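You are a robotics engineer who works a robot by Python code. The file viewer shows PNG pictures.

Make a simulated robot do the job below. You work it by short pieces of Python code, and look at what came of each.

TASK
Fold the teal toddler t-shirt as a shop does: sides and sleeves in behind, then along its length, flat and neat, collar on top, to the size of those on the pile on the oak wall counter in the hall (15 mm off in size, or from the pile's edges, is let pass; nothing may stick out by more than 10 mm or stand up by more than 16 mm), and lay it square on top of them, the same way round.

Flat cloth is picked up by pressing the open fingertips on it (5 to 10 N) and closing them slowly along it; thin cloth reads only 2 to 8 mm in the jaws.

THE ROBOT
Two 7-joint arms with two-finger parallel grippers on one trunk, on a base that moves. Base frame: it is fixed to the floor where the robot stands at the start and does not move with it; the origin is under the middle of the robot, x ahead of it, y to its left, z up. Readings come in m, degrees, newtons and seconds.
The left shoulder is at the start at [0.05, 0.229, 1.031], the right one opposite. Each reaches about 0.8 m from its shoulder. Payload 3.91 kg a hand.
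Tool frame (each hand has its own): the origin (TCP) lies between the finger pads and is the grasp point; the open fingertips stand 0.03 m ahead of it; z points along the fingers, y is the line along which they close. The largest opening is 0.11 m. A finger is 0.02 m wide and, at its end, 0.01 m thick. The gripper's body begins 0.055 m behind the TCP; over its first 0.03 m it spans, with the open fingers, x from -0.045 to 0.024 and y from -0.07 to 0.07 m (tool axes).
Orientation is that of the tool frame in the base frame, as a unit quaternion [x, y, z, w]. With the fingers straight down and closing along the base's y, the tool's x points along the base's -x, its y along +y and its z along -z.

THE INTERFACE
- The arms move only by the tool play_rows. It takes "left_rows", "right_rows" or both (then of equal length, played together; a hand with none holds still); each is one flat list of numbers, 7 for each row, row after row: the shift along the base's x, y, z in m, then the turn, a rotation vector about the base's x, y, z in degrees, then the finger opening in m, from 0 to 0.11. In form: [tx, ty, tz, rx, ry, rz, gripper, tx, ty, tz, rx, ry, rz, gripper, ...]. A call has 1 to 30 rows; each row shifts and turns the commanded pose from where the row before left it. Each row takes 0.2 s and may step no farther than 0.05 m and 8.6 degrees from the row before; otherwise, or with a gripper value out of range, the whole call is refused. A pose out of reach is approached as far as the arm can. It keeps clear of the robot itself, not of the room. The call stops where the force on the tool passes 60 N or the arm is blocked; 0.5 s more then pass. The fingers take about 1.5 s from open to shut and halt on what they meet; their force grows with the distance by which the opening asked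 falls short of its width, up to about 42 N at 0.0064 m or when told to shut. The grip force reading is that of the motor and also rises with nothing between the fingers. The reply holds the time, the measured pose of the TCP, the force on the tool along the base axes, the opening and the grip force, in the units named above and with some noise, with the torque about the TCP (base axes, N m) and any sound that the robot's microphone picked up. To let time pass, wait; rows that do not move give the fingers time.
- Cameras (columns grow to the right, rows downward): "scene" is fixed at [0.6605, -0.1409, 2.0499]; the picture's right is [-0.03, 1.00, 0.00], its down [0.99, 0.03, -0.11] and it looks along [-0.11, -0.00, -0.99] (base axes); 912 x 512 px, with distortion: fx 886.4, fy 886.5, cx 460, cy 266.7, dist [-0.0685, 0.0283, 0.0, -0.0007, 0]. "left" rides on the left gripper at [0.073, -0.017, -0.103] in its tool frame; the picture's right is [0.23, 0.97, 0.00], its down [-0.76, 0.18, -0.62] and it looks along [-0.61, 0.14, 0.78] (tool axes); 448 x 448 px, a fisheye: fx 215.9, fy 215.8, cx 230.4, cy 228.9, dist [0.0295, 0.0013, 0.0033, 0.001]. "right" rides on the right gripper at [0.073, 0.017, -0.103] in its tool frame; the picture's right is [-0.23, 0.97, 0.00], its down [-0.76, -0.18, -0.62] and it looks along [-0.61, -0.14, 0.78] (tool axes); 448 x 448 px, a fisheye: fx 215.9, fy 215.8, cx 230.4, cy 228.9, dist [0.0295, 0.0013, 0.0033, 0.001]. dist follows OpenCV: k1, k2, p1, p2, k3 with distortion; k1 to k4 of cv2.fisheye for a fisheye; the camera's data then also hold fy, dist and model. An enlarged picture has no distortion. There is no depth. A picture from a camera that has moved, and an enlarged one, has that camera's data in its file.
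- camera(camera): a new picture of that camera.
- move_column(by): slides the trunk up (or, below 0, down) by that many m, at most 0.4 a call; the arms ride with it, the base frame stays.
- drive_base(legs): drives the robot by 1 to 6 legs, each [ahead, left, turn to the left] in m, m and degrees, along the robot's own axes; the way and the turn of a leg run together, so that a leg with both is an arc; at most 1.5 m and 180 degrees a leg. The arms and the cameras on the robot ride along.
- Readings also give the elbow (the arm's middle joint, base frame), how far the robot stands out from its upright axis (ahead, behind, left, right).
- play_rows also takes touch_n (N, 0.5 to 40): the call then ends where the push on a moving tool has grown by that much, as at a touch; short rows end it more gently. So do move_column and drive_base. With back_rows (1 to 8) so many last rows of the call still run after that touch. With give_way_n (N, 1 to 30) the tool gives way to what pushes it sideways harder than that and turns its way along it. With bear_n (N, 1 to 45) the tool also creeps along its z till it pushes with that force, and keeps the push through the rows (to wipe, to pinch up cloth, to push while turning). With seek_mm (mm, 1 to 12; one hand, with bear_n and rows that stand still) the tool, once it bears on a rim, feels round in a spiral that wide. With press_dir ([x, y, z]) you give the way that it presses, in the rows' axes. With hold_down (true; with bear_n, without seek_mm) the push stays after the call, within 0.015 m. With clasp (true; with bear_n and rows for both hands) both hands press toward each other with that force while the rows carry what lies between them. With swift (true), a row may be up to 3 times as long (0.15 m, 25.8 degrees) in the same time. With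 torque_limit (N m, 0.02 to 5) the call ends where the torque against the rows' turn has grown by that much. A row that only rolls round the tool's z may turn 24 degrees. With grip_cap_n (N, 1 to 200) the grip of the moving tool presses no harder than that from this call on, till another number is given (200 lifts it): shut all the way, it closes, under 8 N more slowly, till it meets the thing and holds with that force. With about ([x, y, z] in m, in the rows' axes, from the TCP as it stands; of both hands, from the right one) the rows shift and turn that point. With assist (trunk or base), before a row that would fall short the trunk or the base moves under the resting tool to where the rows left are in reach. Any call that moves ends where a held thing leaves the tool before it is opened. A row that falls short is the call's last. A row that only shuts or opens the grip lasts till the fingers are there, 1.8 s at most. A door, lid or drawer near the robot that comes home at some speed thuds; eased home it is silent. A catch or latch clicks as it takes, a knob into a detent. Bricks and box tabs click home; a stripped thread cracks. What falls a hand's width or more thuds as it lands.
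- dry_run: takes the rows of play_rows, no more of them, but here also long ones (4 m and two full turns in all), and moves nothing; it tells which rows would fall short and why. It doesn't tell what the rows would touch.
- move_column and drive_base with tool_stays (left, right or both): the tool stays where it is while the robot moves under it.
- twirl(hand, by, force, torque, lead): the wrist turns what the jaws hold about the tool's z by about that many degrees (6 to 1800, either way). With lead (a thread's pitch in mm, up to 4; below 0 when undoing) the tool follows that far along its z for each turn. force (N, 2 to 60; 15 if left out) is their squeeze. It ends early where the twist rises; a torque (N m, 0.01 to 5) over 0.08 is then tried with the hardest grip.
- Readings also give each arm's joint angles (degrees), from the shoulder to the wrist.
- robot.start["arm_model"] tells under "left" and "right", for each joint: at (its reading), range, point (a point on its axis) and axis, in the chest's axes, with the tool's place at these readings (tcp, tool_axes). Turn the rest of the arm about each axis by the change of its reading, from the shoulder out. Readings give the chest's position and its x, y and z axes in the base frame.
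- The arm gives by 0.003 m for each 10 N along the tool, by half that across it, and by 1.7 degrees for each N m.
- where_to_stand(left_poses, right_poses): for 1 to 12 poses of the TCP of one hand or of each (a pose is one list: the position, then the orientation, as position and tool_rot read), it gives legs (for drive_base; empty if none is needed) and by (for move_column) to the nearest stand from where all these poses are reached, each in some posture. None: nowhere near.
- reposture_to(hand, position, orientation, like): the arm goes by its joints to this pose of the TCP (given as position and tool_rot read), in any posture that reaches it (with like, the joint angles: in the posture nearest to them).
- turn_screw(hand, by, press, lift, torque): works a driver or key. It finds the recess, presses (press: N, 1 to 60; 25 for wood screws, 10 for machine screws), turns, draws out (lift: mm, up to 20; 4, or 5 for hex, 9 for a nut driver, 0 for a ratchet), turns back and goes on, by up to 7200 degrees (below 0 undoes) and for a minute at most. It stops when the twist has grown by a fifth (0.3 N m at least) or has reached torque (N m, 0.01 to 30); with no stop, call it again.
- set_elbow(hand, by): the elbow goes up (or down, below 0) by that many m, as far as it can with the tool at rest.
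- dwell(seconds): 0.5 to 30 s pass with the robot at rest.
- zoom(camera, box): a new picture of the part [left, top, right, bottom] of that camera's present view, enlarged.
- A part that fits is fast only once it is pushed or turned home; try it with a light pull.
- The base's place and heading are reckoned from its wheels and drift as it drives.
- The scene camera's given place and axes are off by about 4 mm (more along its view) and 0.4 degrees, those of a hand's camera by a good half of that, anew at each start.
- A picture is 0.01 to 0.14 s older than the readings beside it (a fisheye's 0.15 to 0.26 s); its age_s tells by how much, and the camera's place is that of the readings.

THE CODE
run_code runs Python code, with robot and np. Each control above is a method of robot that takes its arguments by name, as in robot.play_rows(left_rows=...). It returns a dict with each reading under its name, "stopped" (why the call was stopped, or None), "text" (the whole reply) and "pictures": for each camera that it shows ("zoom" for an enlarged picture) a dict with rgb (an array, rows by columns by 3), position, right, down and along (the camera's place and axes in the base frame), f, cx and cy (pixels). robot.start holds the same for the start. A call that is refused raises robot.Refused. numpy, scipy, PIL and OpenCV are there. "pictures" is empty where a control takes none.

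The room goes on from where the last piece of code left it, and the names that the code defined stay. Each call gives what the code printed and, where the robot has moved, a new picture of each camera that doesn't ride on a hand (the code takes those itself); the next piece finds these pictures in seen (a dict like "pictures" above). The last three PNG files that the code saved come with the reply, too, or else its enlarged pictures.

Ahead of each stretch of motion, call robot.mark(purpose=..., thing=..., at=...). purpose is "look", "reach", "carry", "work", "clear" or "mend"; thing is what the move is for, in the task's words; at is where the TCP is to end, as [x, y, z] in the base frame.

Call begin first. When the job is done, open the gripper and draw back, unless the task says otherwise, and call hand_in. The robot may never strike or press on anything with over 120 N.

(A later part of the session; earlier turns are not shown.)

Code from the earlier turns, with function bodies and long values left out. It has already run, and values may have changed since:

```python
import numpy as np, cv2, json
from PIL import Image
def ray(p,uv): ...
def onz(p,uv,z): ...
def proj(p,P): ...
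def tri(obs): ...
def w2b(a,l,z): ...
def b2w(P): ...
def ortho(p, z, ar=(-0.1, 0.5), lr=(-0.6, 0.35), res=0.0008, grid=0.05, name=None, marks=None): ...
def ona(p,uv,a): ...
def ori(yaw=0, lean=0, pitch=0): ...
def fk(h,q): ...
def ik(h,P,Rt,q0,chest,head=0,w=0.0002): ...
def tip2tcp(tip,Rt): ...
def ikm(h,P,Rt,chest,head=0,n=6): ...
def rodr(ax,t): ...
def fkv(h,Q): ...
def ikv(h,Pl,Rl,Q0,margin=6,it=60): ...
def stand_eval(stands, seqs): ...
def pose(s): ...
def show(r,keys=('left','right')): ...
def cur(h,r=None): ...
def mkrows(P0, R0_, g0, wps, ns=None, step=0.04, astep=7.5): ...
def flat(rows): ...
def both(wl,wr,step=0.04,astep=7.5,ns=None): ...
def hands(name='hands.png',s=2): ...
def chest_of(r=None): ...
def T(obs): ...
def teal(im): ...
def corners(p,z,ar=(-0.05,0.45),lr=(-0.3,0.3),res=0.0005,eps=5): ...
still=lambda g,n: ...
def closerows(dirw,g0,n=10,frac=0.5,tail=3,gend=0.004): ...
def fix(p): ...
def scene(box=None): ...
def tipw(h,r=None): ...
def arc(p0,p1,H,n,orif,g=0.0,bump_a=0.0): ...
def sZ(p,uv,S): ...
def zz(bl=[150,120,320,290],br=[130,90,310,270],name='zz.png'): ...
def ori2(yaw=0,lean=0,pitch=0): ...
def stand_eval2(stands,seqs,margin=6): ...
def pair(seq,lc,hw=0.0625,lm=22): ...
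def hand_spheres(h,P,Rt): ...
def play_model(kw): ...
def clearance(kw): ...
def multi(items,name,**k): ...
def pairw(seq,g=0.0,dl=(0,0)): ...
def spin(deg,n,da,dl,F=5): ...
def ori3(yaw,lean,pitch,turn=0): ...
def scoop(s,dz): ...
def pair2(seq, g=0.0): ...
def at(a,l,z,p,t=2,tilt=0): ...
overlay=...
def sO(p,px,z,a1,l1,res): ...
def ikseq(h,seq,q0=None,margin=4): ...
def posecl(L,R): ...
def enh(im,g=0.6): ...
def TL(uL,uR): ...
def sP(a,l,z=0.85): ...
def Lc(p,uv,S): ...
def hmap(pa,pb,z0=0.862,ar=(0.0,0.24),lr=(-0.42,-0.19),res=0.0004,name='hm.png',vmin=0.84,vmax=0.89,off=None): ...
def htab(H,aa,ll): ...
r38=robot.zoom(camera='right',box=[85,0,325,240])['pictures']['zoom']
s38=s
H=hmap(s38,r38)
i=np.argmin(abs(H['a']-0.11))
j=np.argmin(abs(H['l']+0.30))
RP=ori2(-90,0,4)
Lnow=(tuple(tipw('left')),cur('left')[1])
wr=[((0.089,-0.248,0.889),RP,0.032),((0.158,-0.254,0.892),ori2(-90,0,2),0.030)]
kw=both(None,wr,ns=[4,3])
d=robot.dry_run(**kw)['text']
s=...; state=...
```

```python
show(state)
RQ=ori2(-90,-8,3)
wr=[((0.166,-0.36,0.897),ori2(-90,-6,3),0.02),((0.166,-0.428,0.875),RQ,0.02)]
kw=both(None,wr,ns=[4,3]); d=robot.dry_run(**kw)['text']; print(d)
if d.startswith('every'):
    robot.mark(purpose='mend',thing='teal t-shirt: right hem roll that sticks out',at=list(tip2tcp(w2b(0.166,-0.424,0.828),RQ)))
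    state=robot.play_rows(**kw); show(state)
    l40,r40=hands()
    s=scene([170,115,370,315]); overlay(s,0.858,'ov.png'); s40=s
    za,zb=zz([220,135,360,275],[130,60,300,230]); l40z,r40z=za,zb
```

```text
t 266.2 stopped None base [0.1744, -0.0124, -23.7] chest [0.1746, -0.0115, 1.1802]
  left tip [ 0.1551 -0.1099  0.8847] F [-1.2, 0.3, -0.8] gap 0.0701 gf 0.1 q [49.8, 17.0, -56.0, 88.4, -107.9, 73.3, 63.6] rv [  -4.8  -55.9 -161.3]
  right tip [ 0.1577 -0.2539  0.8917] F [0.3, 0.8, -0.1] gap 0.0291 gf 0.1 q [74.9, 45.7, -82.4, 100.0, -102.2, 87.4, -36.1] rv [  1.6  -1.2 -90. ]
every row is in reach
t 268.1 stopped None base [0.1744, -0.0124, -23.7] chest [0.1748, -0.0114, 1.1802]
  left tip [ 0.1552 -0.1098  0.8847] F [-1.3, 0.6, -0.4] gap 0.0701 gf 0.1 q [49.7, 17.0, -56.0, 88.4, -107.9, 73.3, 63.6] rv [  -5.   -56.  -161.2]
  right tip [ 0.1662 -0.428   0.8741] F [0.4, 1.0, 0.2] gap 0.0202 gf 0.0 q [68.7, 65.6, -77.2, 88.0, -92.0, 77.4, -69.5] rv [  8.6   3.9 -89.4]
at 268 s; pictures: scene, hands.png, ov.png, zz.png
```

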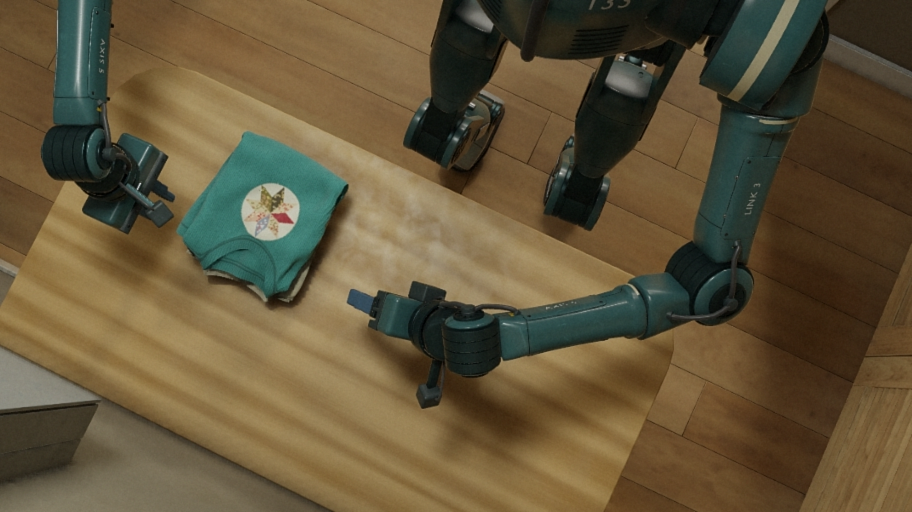

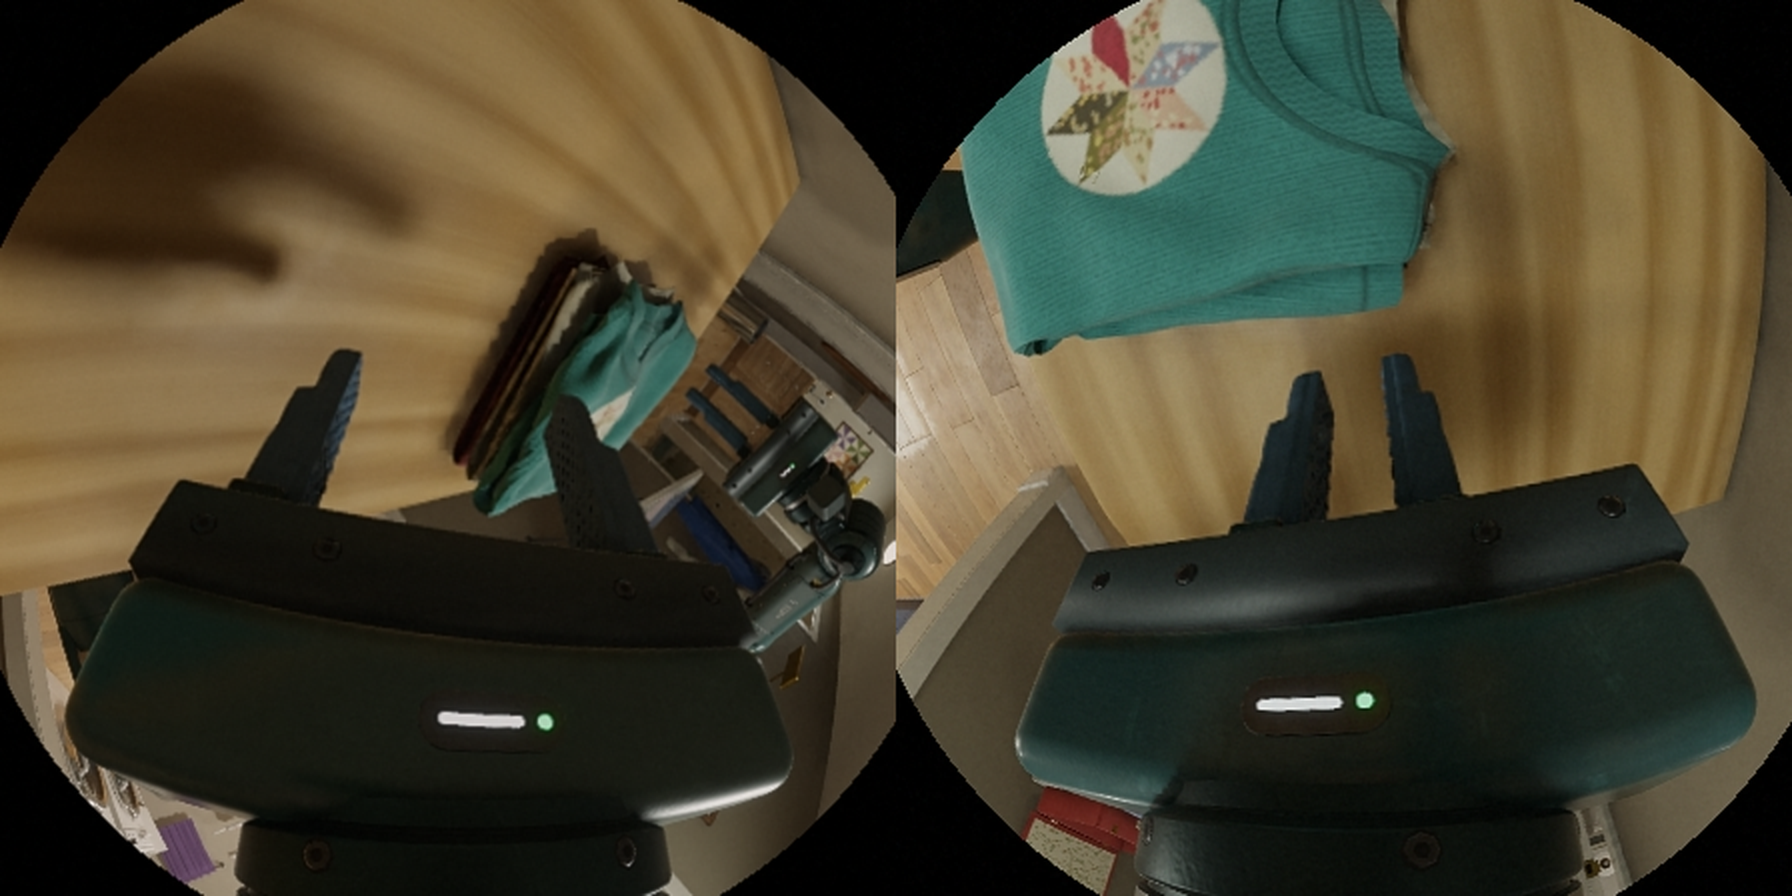

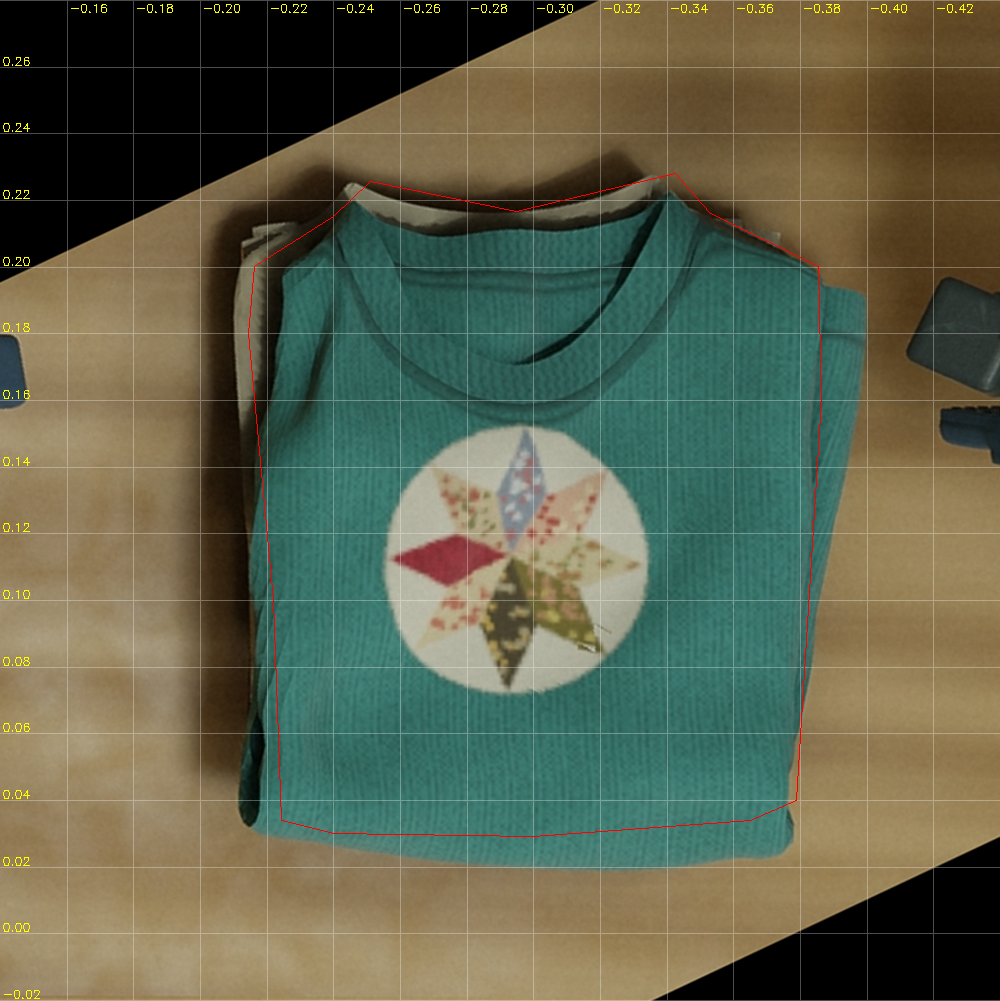

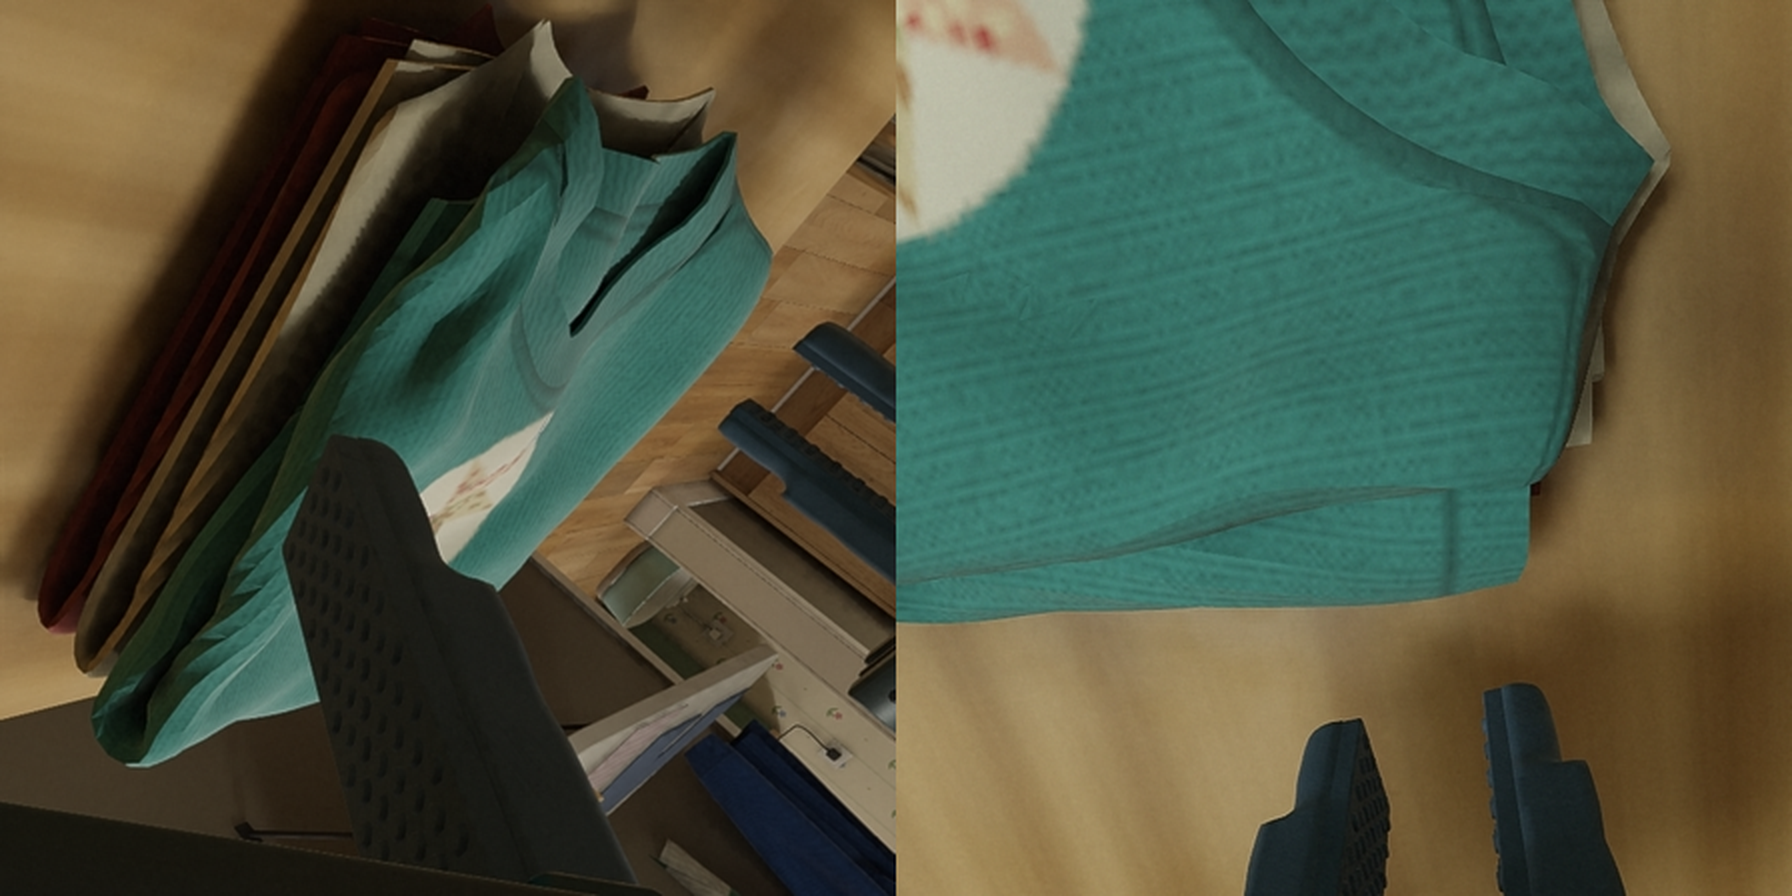

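```python
print(b2w(r40z['position']))
for k,uv in {'lobe corner':(626,580),'lobe mid':(400,605),'lobe near':(100,620),'collar roll far':(634,484),'collar roll':(400,505),'pile hem corner':(695,443),'red corner':(643,494),'pile tip':(775,152),'teal tip':(757,160)}.items():
    print(k,[np.round(b2w(onz(r40z,sZ(r40z,uv,896),z)[0]),4) for z in (0.82,0.843,0.855)])
def sPP(a,l,z=0.858): return (s40,proj(s40,w2b(a,l,z))[0])
def px(x,y): return sPP(0.28-y*0.0003,-0.14-x*0.0003)
print('lobe corner',T([px(866,295),(r40z,sZ(r40z,(626,580),896))]))
print('teal tip',T([px(669,193),(r40z,sZ(r40z,(757,160),896))]))
print('pile tip',T([px(654,175),(r40z,sZ(r40z,(775,152),896))]))
print('pile hem corner',T([px(779,232),(r40z,sZ(r40z,(695,443),896))]))
P,Rt=cur('right'); g=state['right_finger_gap']
for sy in (-1,1):
    X=P+Rt.apply([0.010,sy*g/2,0.03]); print(sy,np.round(b2w(X),4),np.round(proj(r40z,X)[0]*2,0))
```

```text
[ 0.1758 -0.3733  1.0174]
lobe corner [array([ 0.1909, -0.412 ,  0.82  ]), array([ 0.1892, -0.4075,  0.843 ]), array([ 0.1882, -0.4051,  0.855 ])]
lobe mid [array([ 0.1403, -0.4058,  0.82  ]), array([ 0.1445, -0.402 ,  0.843 ]), array([ 0.1466, -0.4001,  0.855 ])]
lobe near [array([ 0.0736, -0.3938,  0.82  ]), array([ 0.0855, -0.3914,  0.843 ]), array([ 0.0917, -0.3901,  0.855 ])]
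collar roll far [array([ 0.1959, -0.3933,  0.82  ]), array([ 0.1935, -0.391 ,  0.843 ]), array([ 0.1923, -0.3897,  0.855 ])]
collar roll [array([ 0.1465, -0.3861,  0.82  ]), array([ 0.1499, -0.3847,  0.843 ]), array([ 0.1517, -0.3839,  0.855 ])]
pile hem corner [array([ 0.2095, -0.3885,  0.82  ]), array([ 0.2056, -0.3867,  0.843 ]), array([ 0.2035, -0.3858,  0.855 ])]
red corner [array([ 0.1974, -0.3956,  0.82  ]), array([ 0.1949, -0.393 ,  0.843 ]), array([ 0.1936, -0.3917,  0.855 ])]
pile tip [array([ 0.2296, -0.3457,  0.82  ]), array([ 0.2233, -0.3489,  0.843 ]), array([ 0.22  , -0.3506,  0.855 ])]
teal tip [array([ 0.2263, -0.3461,  0.82  ]), array([ 0.2204, -0.3492,  0.843 ]), array([ 0.2173, -0.3509,  0.855 ])]
lobe corner (array([ 0.191 , -0.4111,  0.826 ]), [array([ 0.9, -0.6]), array([1.3, 0.3])])
teal tip (array([ 0.2227, -0.348 ,  0.8343]), [array([ 0.1, -0. ]), array([0.1, 0. ])])
pile tip (array([ 0.2284, -0.3464,  0.8247]), [array([ 0.2, -0.1]), array([0.3, 0.1])])
pile hem corner (array([ 0.211 , -0.3892,  0.8119]), [array([ 0.3, -0.2]), array([0.4, 0.1])])
-1 [ 0.156  -0.4182  0.875 ] [468. 721.]
1 [ 0.1761 -0.4181  0.876 ] [582. 696.]
at 268 s; pictures: none, as the robot has not moved
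```

```python
wr=[((0.166,-0.425,0.827),RQ,0.02),((0.166,-0.4175,0.8265),RQ,0.02),((0.166,-0.401,0.8435),RQ,0.02),((0.166,-0.397,0.845),RQ,0.02)]
kw=both(None,wr,ns=[4,1,7,2]); d=robot.dry_run(**kw)['text']; print(d)
if d.startswith('every'):
    robot.mark(purpose='mend',thing='teal t-shirt: pat the right hem roll in',at=list(tip2tcp(w2b(*wr[-1][0]),RQ)))
    state=robot.play_rows(**kw); show(state)
    zr=robot.zoom(camera='right',box=[150,100,290,240])['pictures']['zoom']; Image.fromarray(enh(zr['rgb'],0.8)).resize((896,896),Image.LANCZOS).save('zr.png')
    s=scene([170,115,370,315]); overlay(s,0.855,'ov.png')
```

```text
every row is in reach
t 271.4 stopped None base [0.1744, -0.0124, -23.7] chest [0.1749, -0.0117, 1.1795]
  left tip [ 0.1552 -0.1099  0.8847] F [-1.3, 0.6, -0.7] gap 0.0701 gf 0.1 q [49.8, 17.0, -56.0, 88.4, -107.9, 73.4, 63.6] rv [  -5.   -56.  -161.2]
  right tip [ 0.1654 -0.3972  0.8452] F [0.1, 0.6, 0.1] gap 0.0202 gf 0.1 q [68.0, 62.7, -81.2, 89.7, -94.2, 73.1, -64.1] rv [  8.4   3.8 -90. ]
at 272 s; pictures: scene, zr.png, ov.png
```

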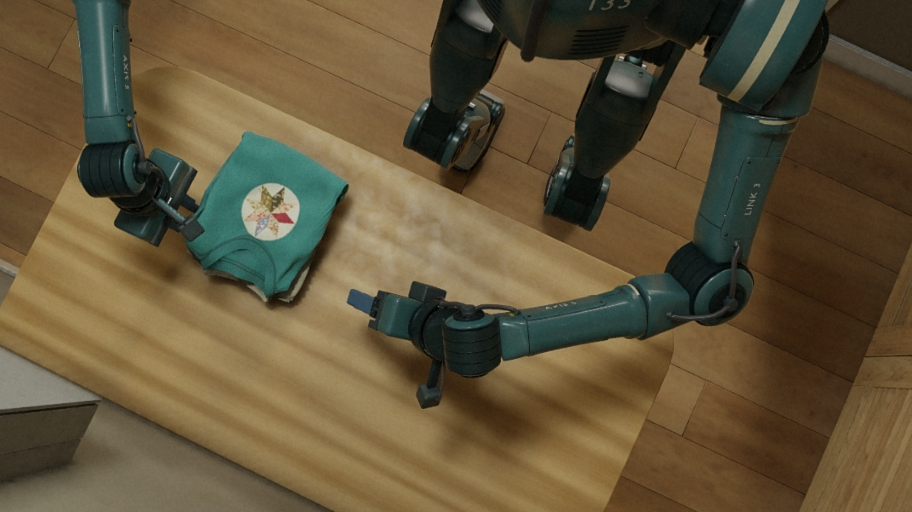

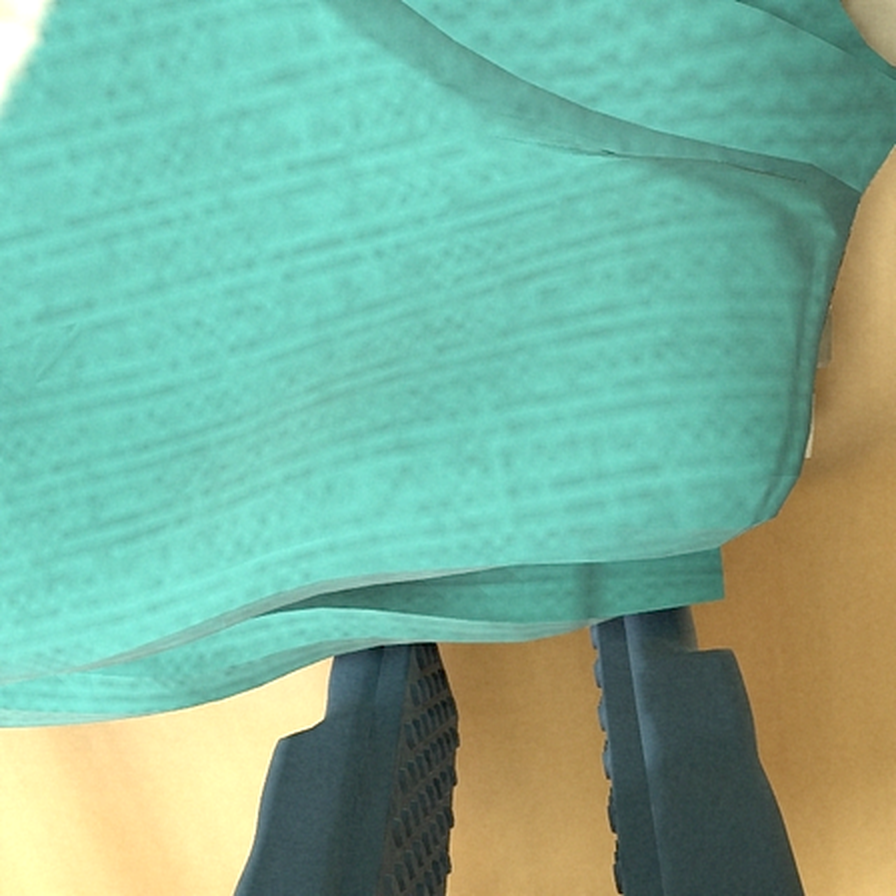

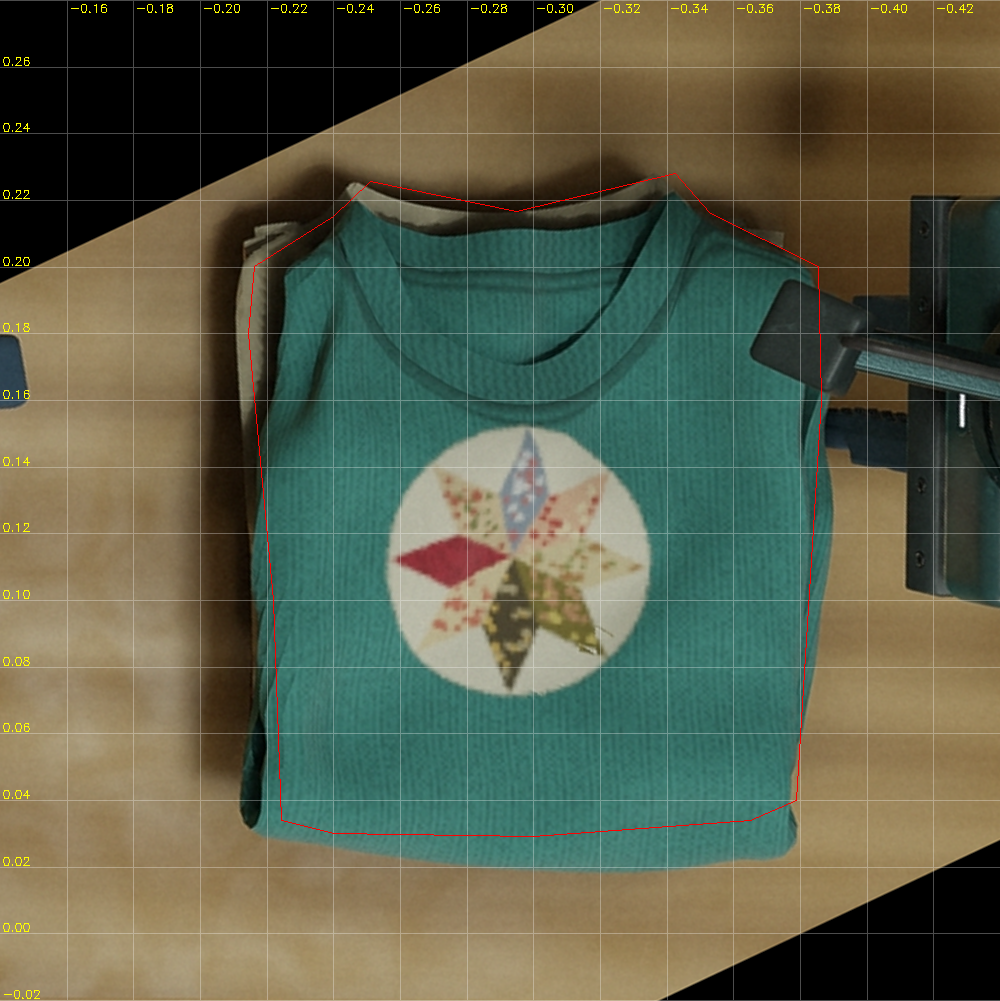

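```python
wr=[((0.166,-0.425,0.846),RQ,0.02),((0.166,-0.432,0.872),RQ,0.02)]
kw=both(None,wr,ns=[4,2]); state=robot.play_rows(**kw); show(state)
r41z=robot.zoom(camera='right',box=[130,60,300,230])['pictures']['zoom']; Image.fromarray(enh(r41z['rgb'],0.8)).resize((896,896),Image.LANCZOS).save('zr.png')
s=scene([170,115,370,315]); overlay(s,0.852,'ov.png');
```

```text
t 273.8 stopped None base [0.1744, -0.0124, -23.7] chest [0.1749, -0.0117, 1.1795]
  left tip [ 0.1552 -0.1099  0.8846] F [-1.3, 0.6, -0.7] gap 0.0701 gf 0.0 q [49.8, 17.0, -56.0, 88.4, -107.9, 73.4, 63.6] rv [  -5.   -56.  -161.2]
  right tip [ 0.1659 -0.4319  0.8718] F [0.1, 0.9, -0.1] gap 0.0202 gf 0.0 q [69.7, 66.2, -79.0, 87.8, -91.4, 76.1, -70.2] rv [  9.    3.7 -89.5]
at 274 s; pictures: scene, zr.png, ov.png
```

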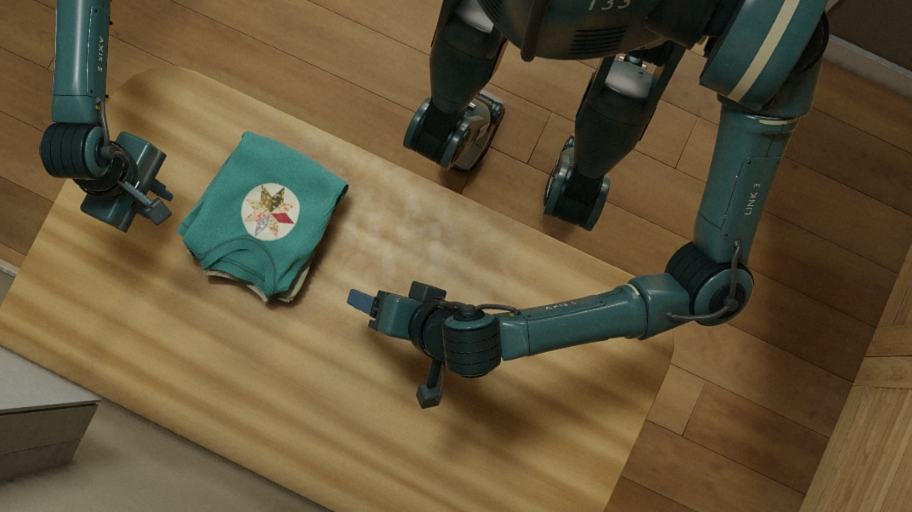

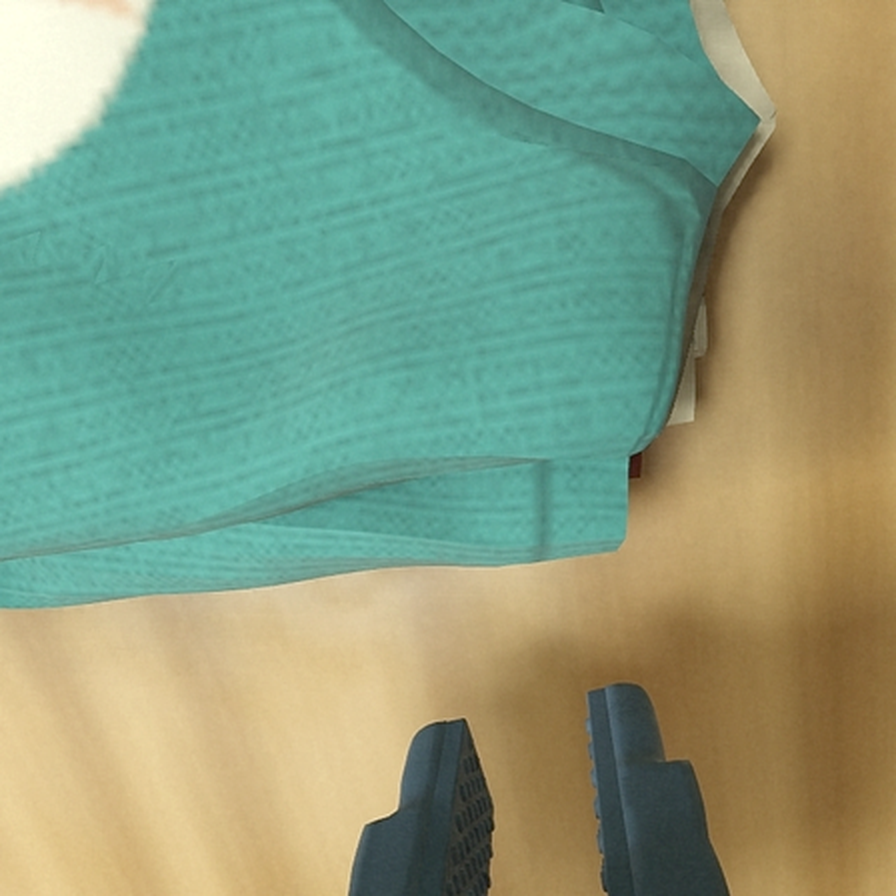

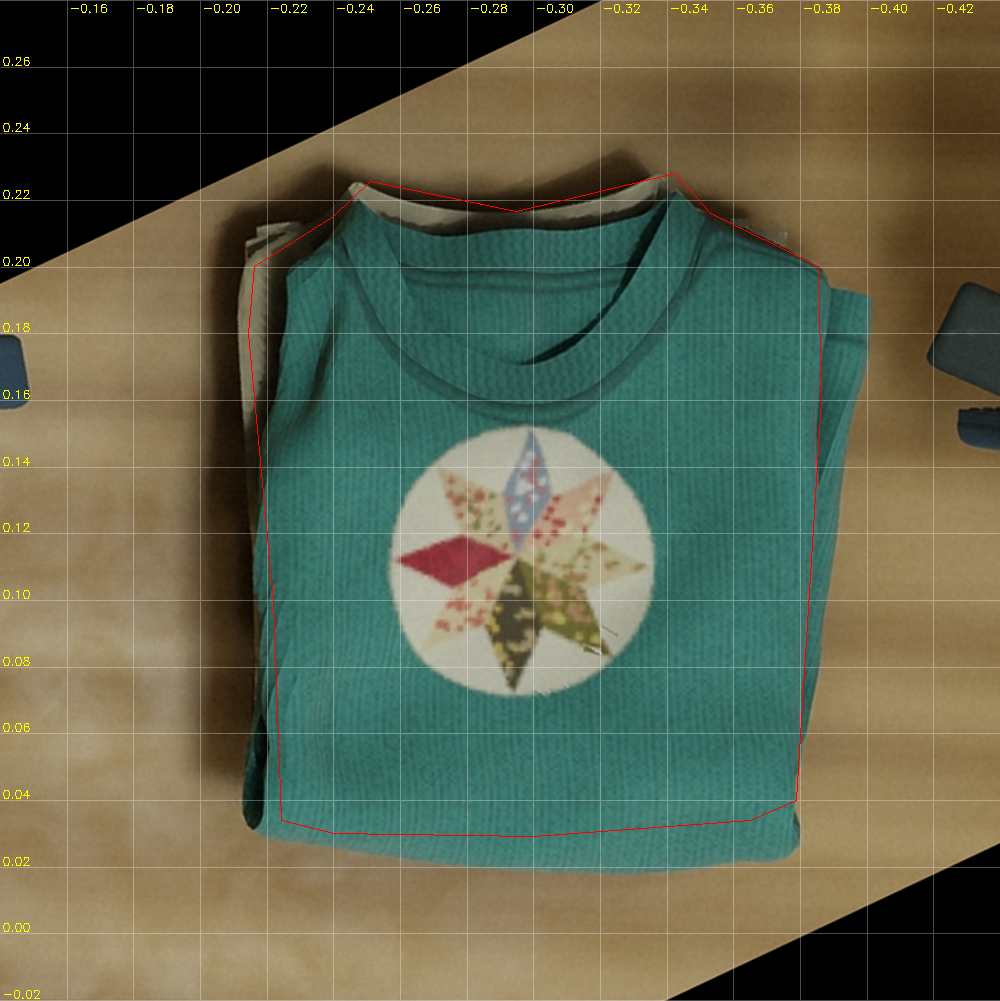

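```python
for uv in [(1060-896,468),(900-896,600),(1080-896,560),(900-896,650),(900-896,400)]:
    print(uv,[np.round(b2w(onz(r40,(uv[0]/2,uv[1]/2),z)[0]),2) for z in (0,0.1)])
p=scene()
for uv in [(0,0),(0,250),(200,0),(425,165),(405,135),(600,215)]: print(uv,np.round(b2w(onz(p,uv,0)[0]),2))
print(state['stands out'],b2w(np.array(state['right_elbow'])),b2w(np.array(state['left_elbow'])))
print(state['robot x, y, heading'],b2w(np.array(state['chest position'])))
zr=robot.zoom(camera='right',box=[0,150,200,400])['pictures']['zoom']; Image.fromarray(zr['rgb']).resize((896,896),Image.LANCZOS).save('zr.png')
for a_,l_,le in [(0.172,-0.362,0),(0.15,-0.295,45)]:
    Rt=ori2(180,le,2); P=tip2tcp(w2b(a_,l_,0.848 if le==0 else 0.91),Rt)
    print(robot.where_to_stand(left_poses=[list(P)+list(Rt.as_quat())])['text'])
```

```text
(164, 468) [array([-0.87, -0.77,  0.  ]), array([-0.76, -0.73,  0.1 ])]
(4, 600) [array([-2.87, -1.28,  0.  ]), array([-2.57, -1.2 ,  0.1 ])]
(184, 560) [array([-1.04, -1.14,  0.  ]), array([-0.92, -1.07,  0.1 ])]
(4, 650) [array([-3.76, -1.81,  0.  ]), array([-3.38, -1.67,  0.1 ])]
(4, 400) [array([-1.51, -0.33,  0.  ]), array([-1.34, -0.33,  0.1 ])]
(0, 0) [-0.13 -1.37  0.  ]
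(0, 250) [ 0.41 -1.07  0.  ]
(200, 0) [-0.34 -0.92  0.  ]
(425, 165) [-0.2  -0.25  0.  ]
(405, 135) [-0.25 -0.32  0.  ]
(600, 215) [-0.27  0.18  0.  ]
[0.57, 0.3, 0.38, 0.56] [-0.1304 -0.5527  1.1331] [-0.0291  0.2558  0.994 ]
[0.1744, -0.0124, -23.7] [-0.3157 -0.0485  1.1795]
legs: [[0.075, -0.225, 0.0]]
by: 0.0
legs: [[0.075, 0.0, 0.0]]
by: 0.0
at 274 s; pictures: scene, zr.png
```

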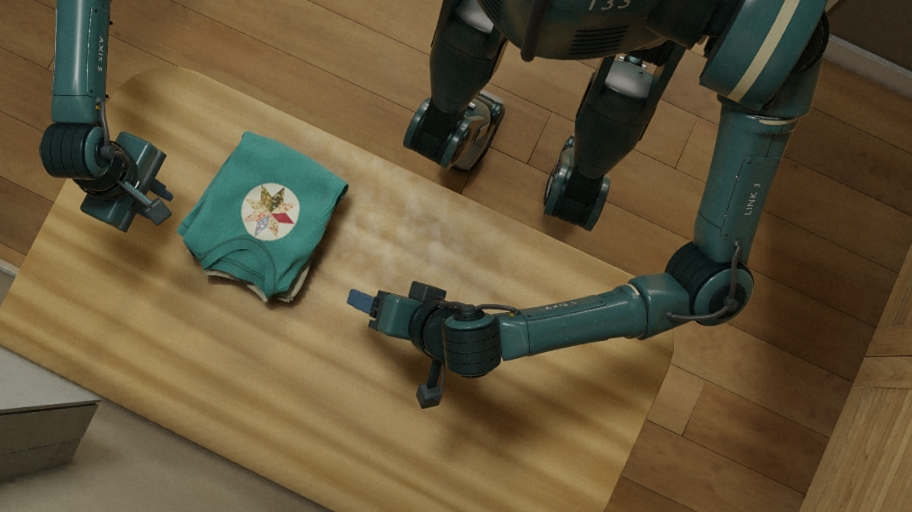

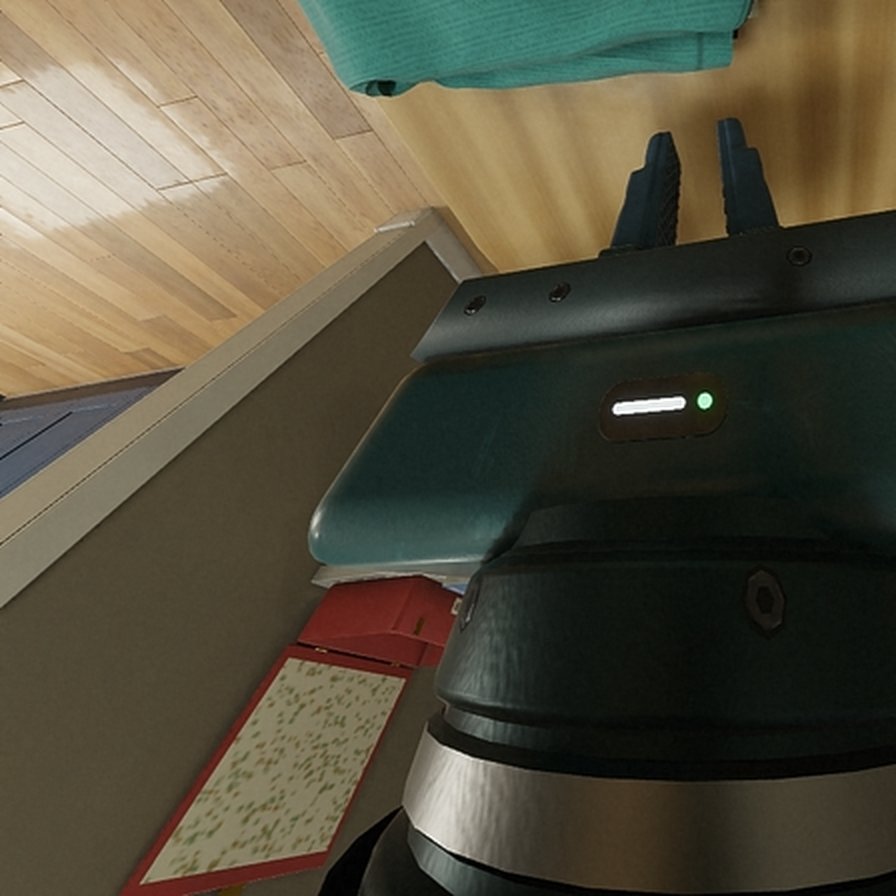

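```python
wl=[((0.172,-0.108,0.905),ori2(180,4,2),0.026)]
wr=[((0.172,-0.505,0.888),ori2(-186,-38,1),0.07)]
kw=both(wl,wr,astep=8.2); d=robot.dry_run(**kw)['text']; print(d,len(kw['left_rows'])//7)
print(posecl(((0.172,-0.362,0.848),ori2(180,0,1)),wr[0][:2]),posecl(((0.172,-0.358,0.905),ori2(180,4,2)),wr[0][:2]))
if d.startswith('every'):
    robot.mark(purpose='mend',thing='teal t-shirt: right shoulder, to lift it off the hem flap',at=list(tip2tcp(w2b(0.172,-0.36,0.85),ori2(180,0,1))))
    state=robot.play_rows(**kw); show(state)
    state=robot.drive_base(legs=[[0,-0.25,0]],tool_stays='right'); show(state)
    l42,r42=hands()
```

```text
every row is in reach 13
(0.069, 0.918, 0.913) (0.074, 0.974, 0.913)
t 276.9 stopped None base [0.1744, -0.0124, -23.7] chest [0.1748, -0.0116, 1.1795]
  left tip [ 0.1723 -0.1071  0.9057] F [-0.7, 0.0, -0.1] gap 0.0262 gf 0.0 q [69.5, 1.8, -70.8, 73.8, -115.5, 96.2, 65.7] rv [ -3.4   6.5 179.7]
  right tip [ 0.1718 -0.5058  0.8883] F [0.3, 1.0, 0.5] gap 0.0694 gf 0.1 q [66.2, 60.2, -72.1, 44.4, -59.3, 91.5, -14.2] rv [  1.6 -57.4 164.7]
t 282.6 stopped None base [0.0688, -0.2531, -23.5] chest [0.0706, -0.2519, 1.1803]
  left tip [ 0.1732 -0.368   0.9055] F [-0.7, 0.1, -0.2] gap 0.0262 gf 0.1 q [69.4, 1.9, -70.8, 73.8, -115.6, 96.1, 65.7] rv [   3.4   -6.6 -179.8]
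  right tip [ 0.1731 -0.5158  0.8878] F [0.1, 0.8, 0.3] gap 0.0694 gf 0.0 q [65.1, 57.0, -76.5, 88.5, -67.6, 64.1, 25.6] rv [  1.4 -57.3 165.2]
at 283 s; pictures: scene, hands.png
```

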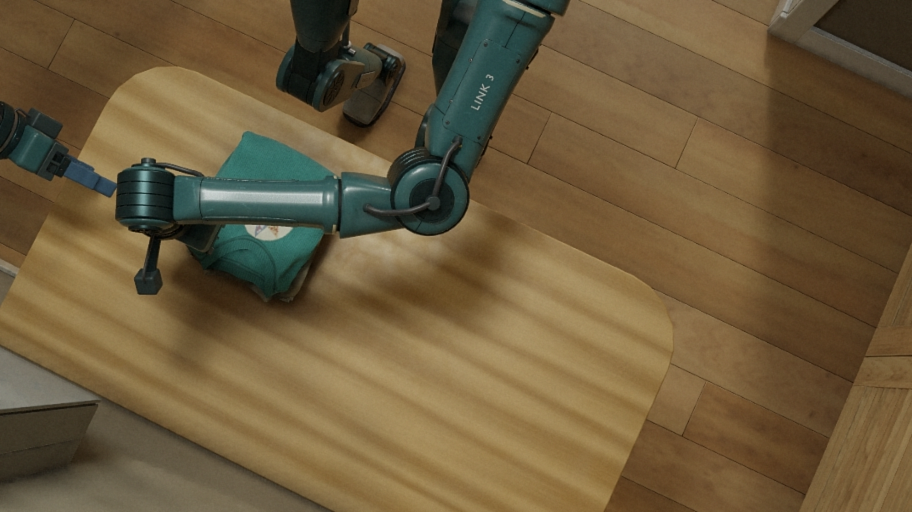

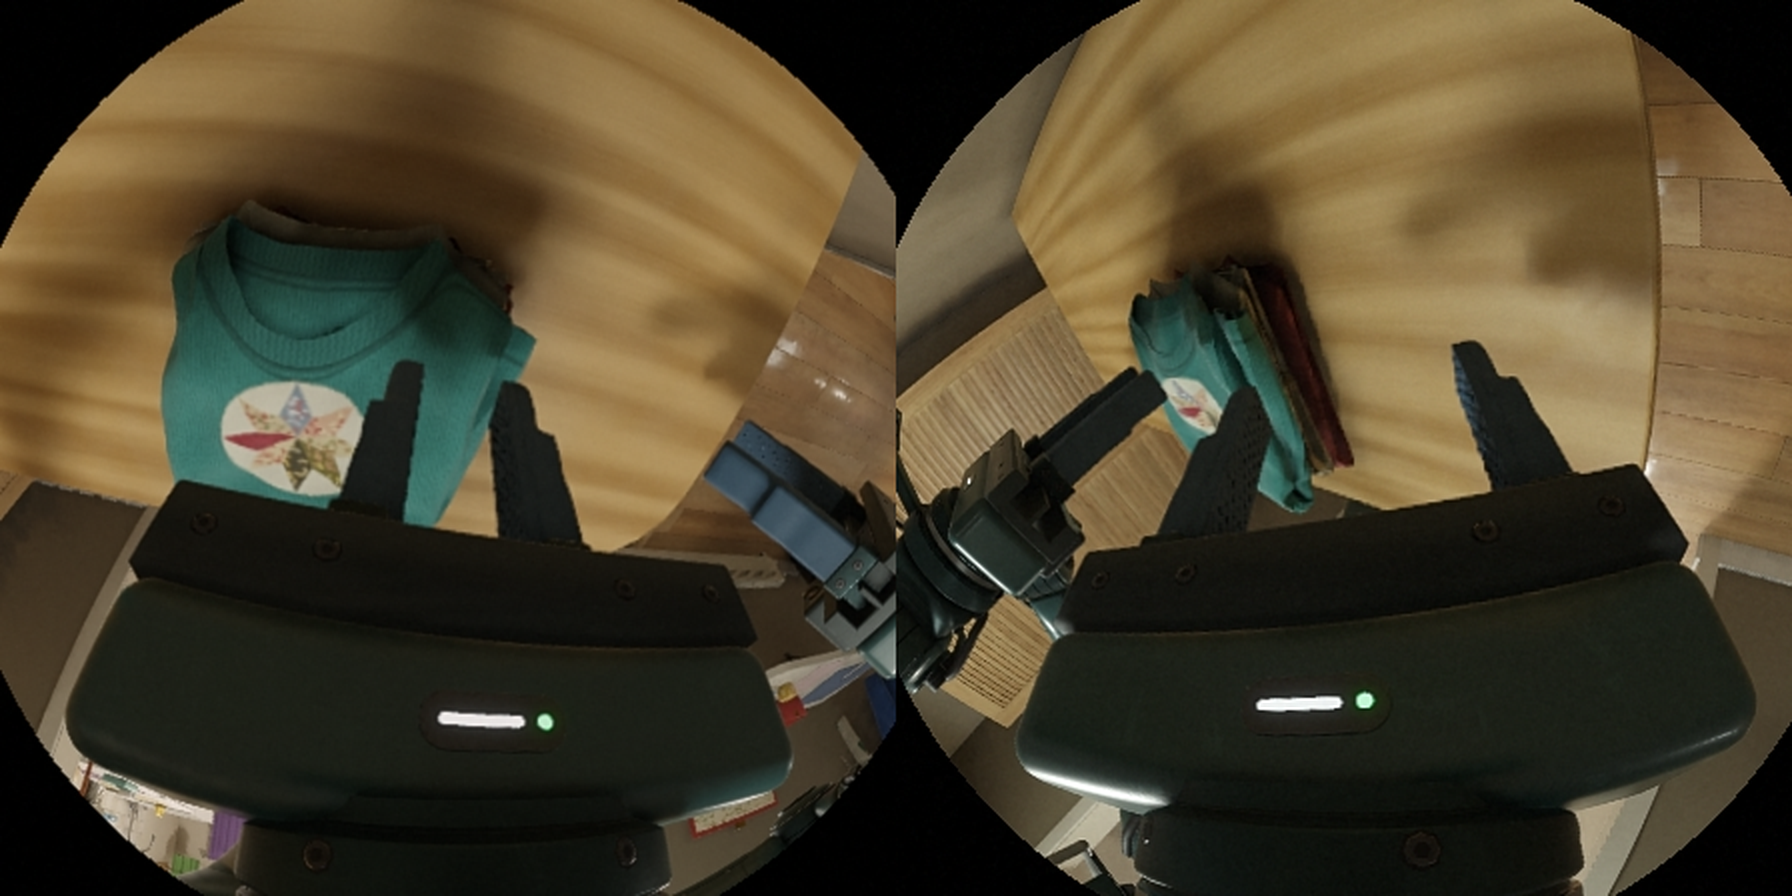

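```python
za,zb=zz([180,90,290,200],[100,115,210,225]); l42z,r42z=za,zb
Image.fromarray(np.hstack([enh(za['rgb'],0.7),enh(zb['rgb'],0.6)])).resize((1792,896),Image.LANCZOS).save('zz.png')
zw=robot.zoom(camera='left',box=[70,70,290,290])['pictures']['zoom']
ortho(zw,0.855,(0.08,0.25),(-0.44,-0.20),0.00024,0.01,'o_l.png'); im=np.array(Image.open('o_l.png')); Image.fromarray(enh(im,0.7)).save('o_l.png')
print(b2w(za['position']),b2w(zb['position']))
```

```text
[ 0.2414 -0.3406  1.0398] [ 0.2426 -0.6168  0.9789]
at 283 s; pictures: zz.png, o_l.png
```

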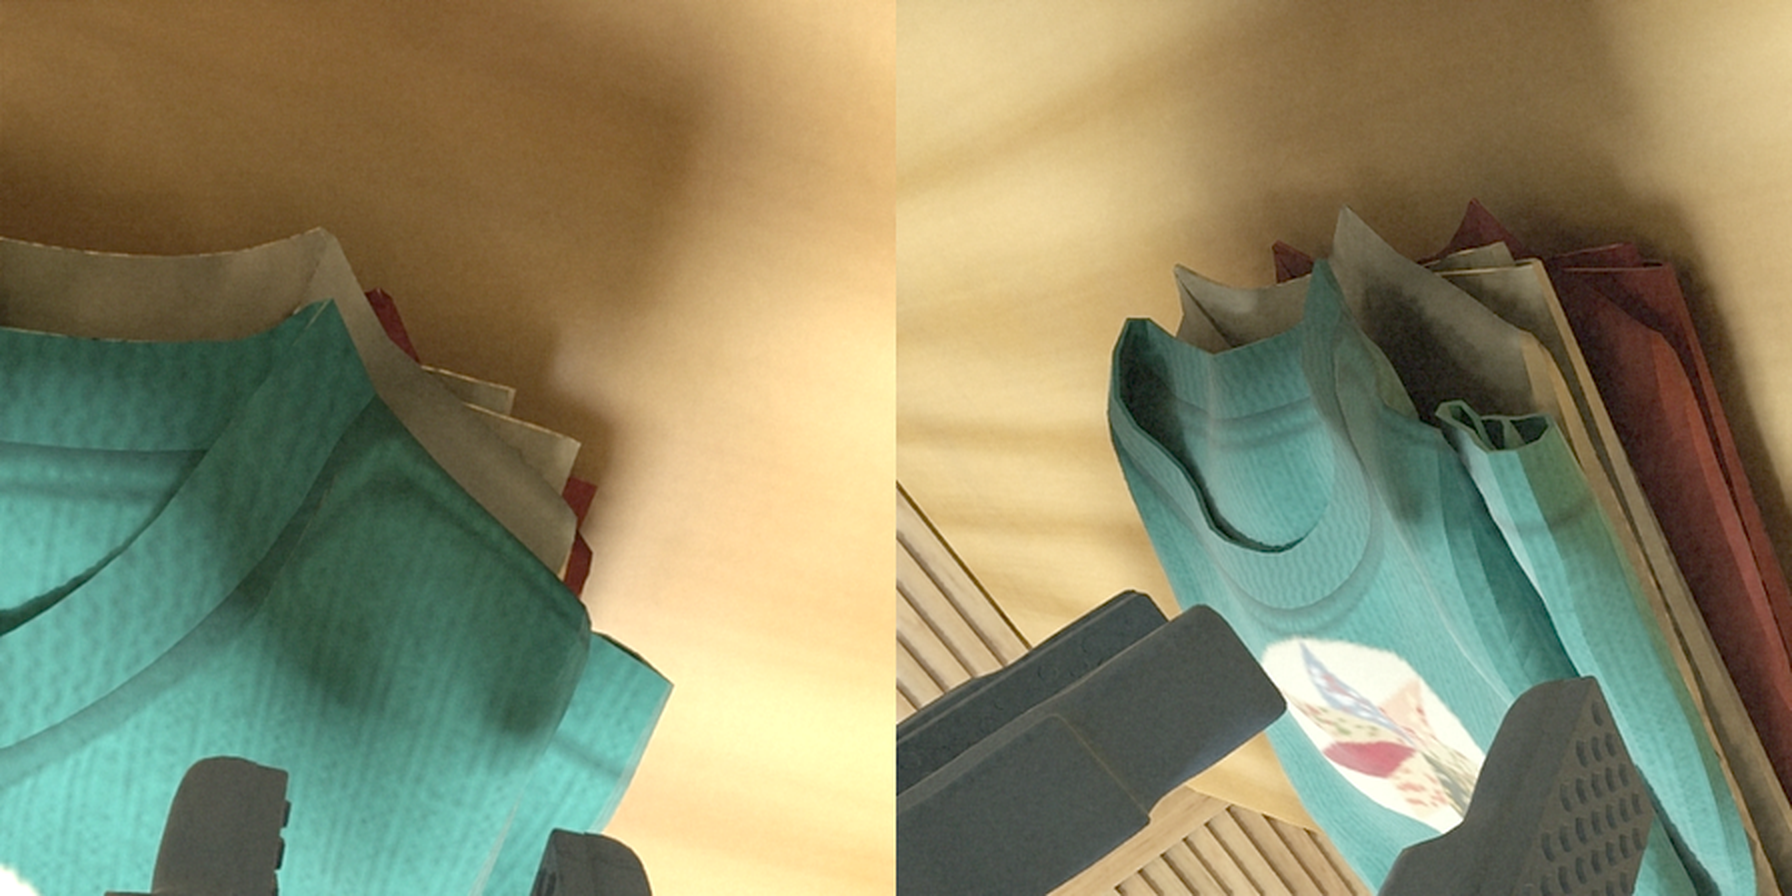

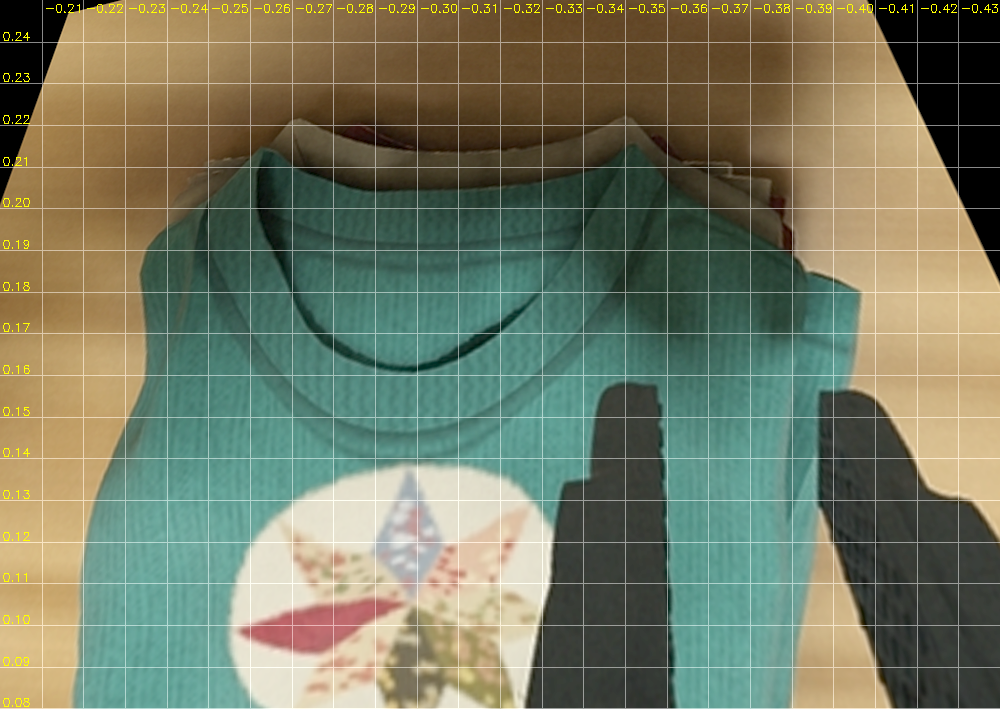

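```python
zb=robot.zoom(camera='right',box=[152,148,196,192])['pictures']['zoom']; r43z=zb
Image.fromarray(enh(zb['rgb'],0.55)).resize((1000,1000),Image.BICUBIC).save('zr.png')
for k,(a_,b_) in {'pile tip':((322,228),(1345-896,206)),'teal tip':((331,299),(1323-896,258)),'lobe corner':((672,685),(1492-896,450)),'shoulder':((588,612),(1440-896,425)),'pile hem':((580,442),(1540-896,260)),'red':((598,485),(1672-896,266))}.items():
    print(k,T([(l42z,sZ(l42z,a_,896)),(r42z,sZ(r42z,b_,896))]))
```

```text
pile tip (array([ 0.224 , -0.351 ,  0.8346]), [array([  3. , -18.2]), array([ 4.9, 11.3])])
teal tip (array([ 0.2181, -0.3529,  0.8449]), [array([  3.1, -18.8]), array([ 4.9, 11.6])])
lobe corner (array([ 0.1868, -0.4035,  0.8613]), [array([  3.4, -17.9]), array([ 3.3, 14. ])])
shoulder (array([ 0.1923, -0.3903,  0.8602]), [array([  2.6, -14.4]), array([ 3. , 10.5])])
pile hem (array([ 0.2063, -0.3912,  0.8277]), [array([  3.9, -17.1]), array([ 4.2, 13.4])])
red (array([ 0.1969, -0.4005,  0.8081]), [array([  3.1, -14.2]), array([ 3.1, 12. ])])
at 283 s; pictures: zr.png
```

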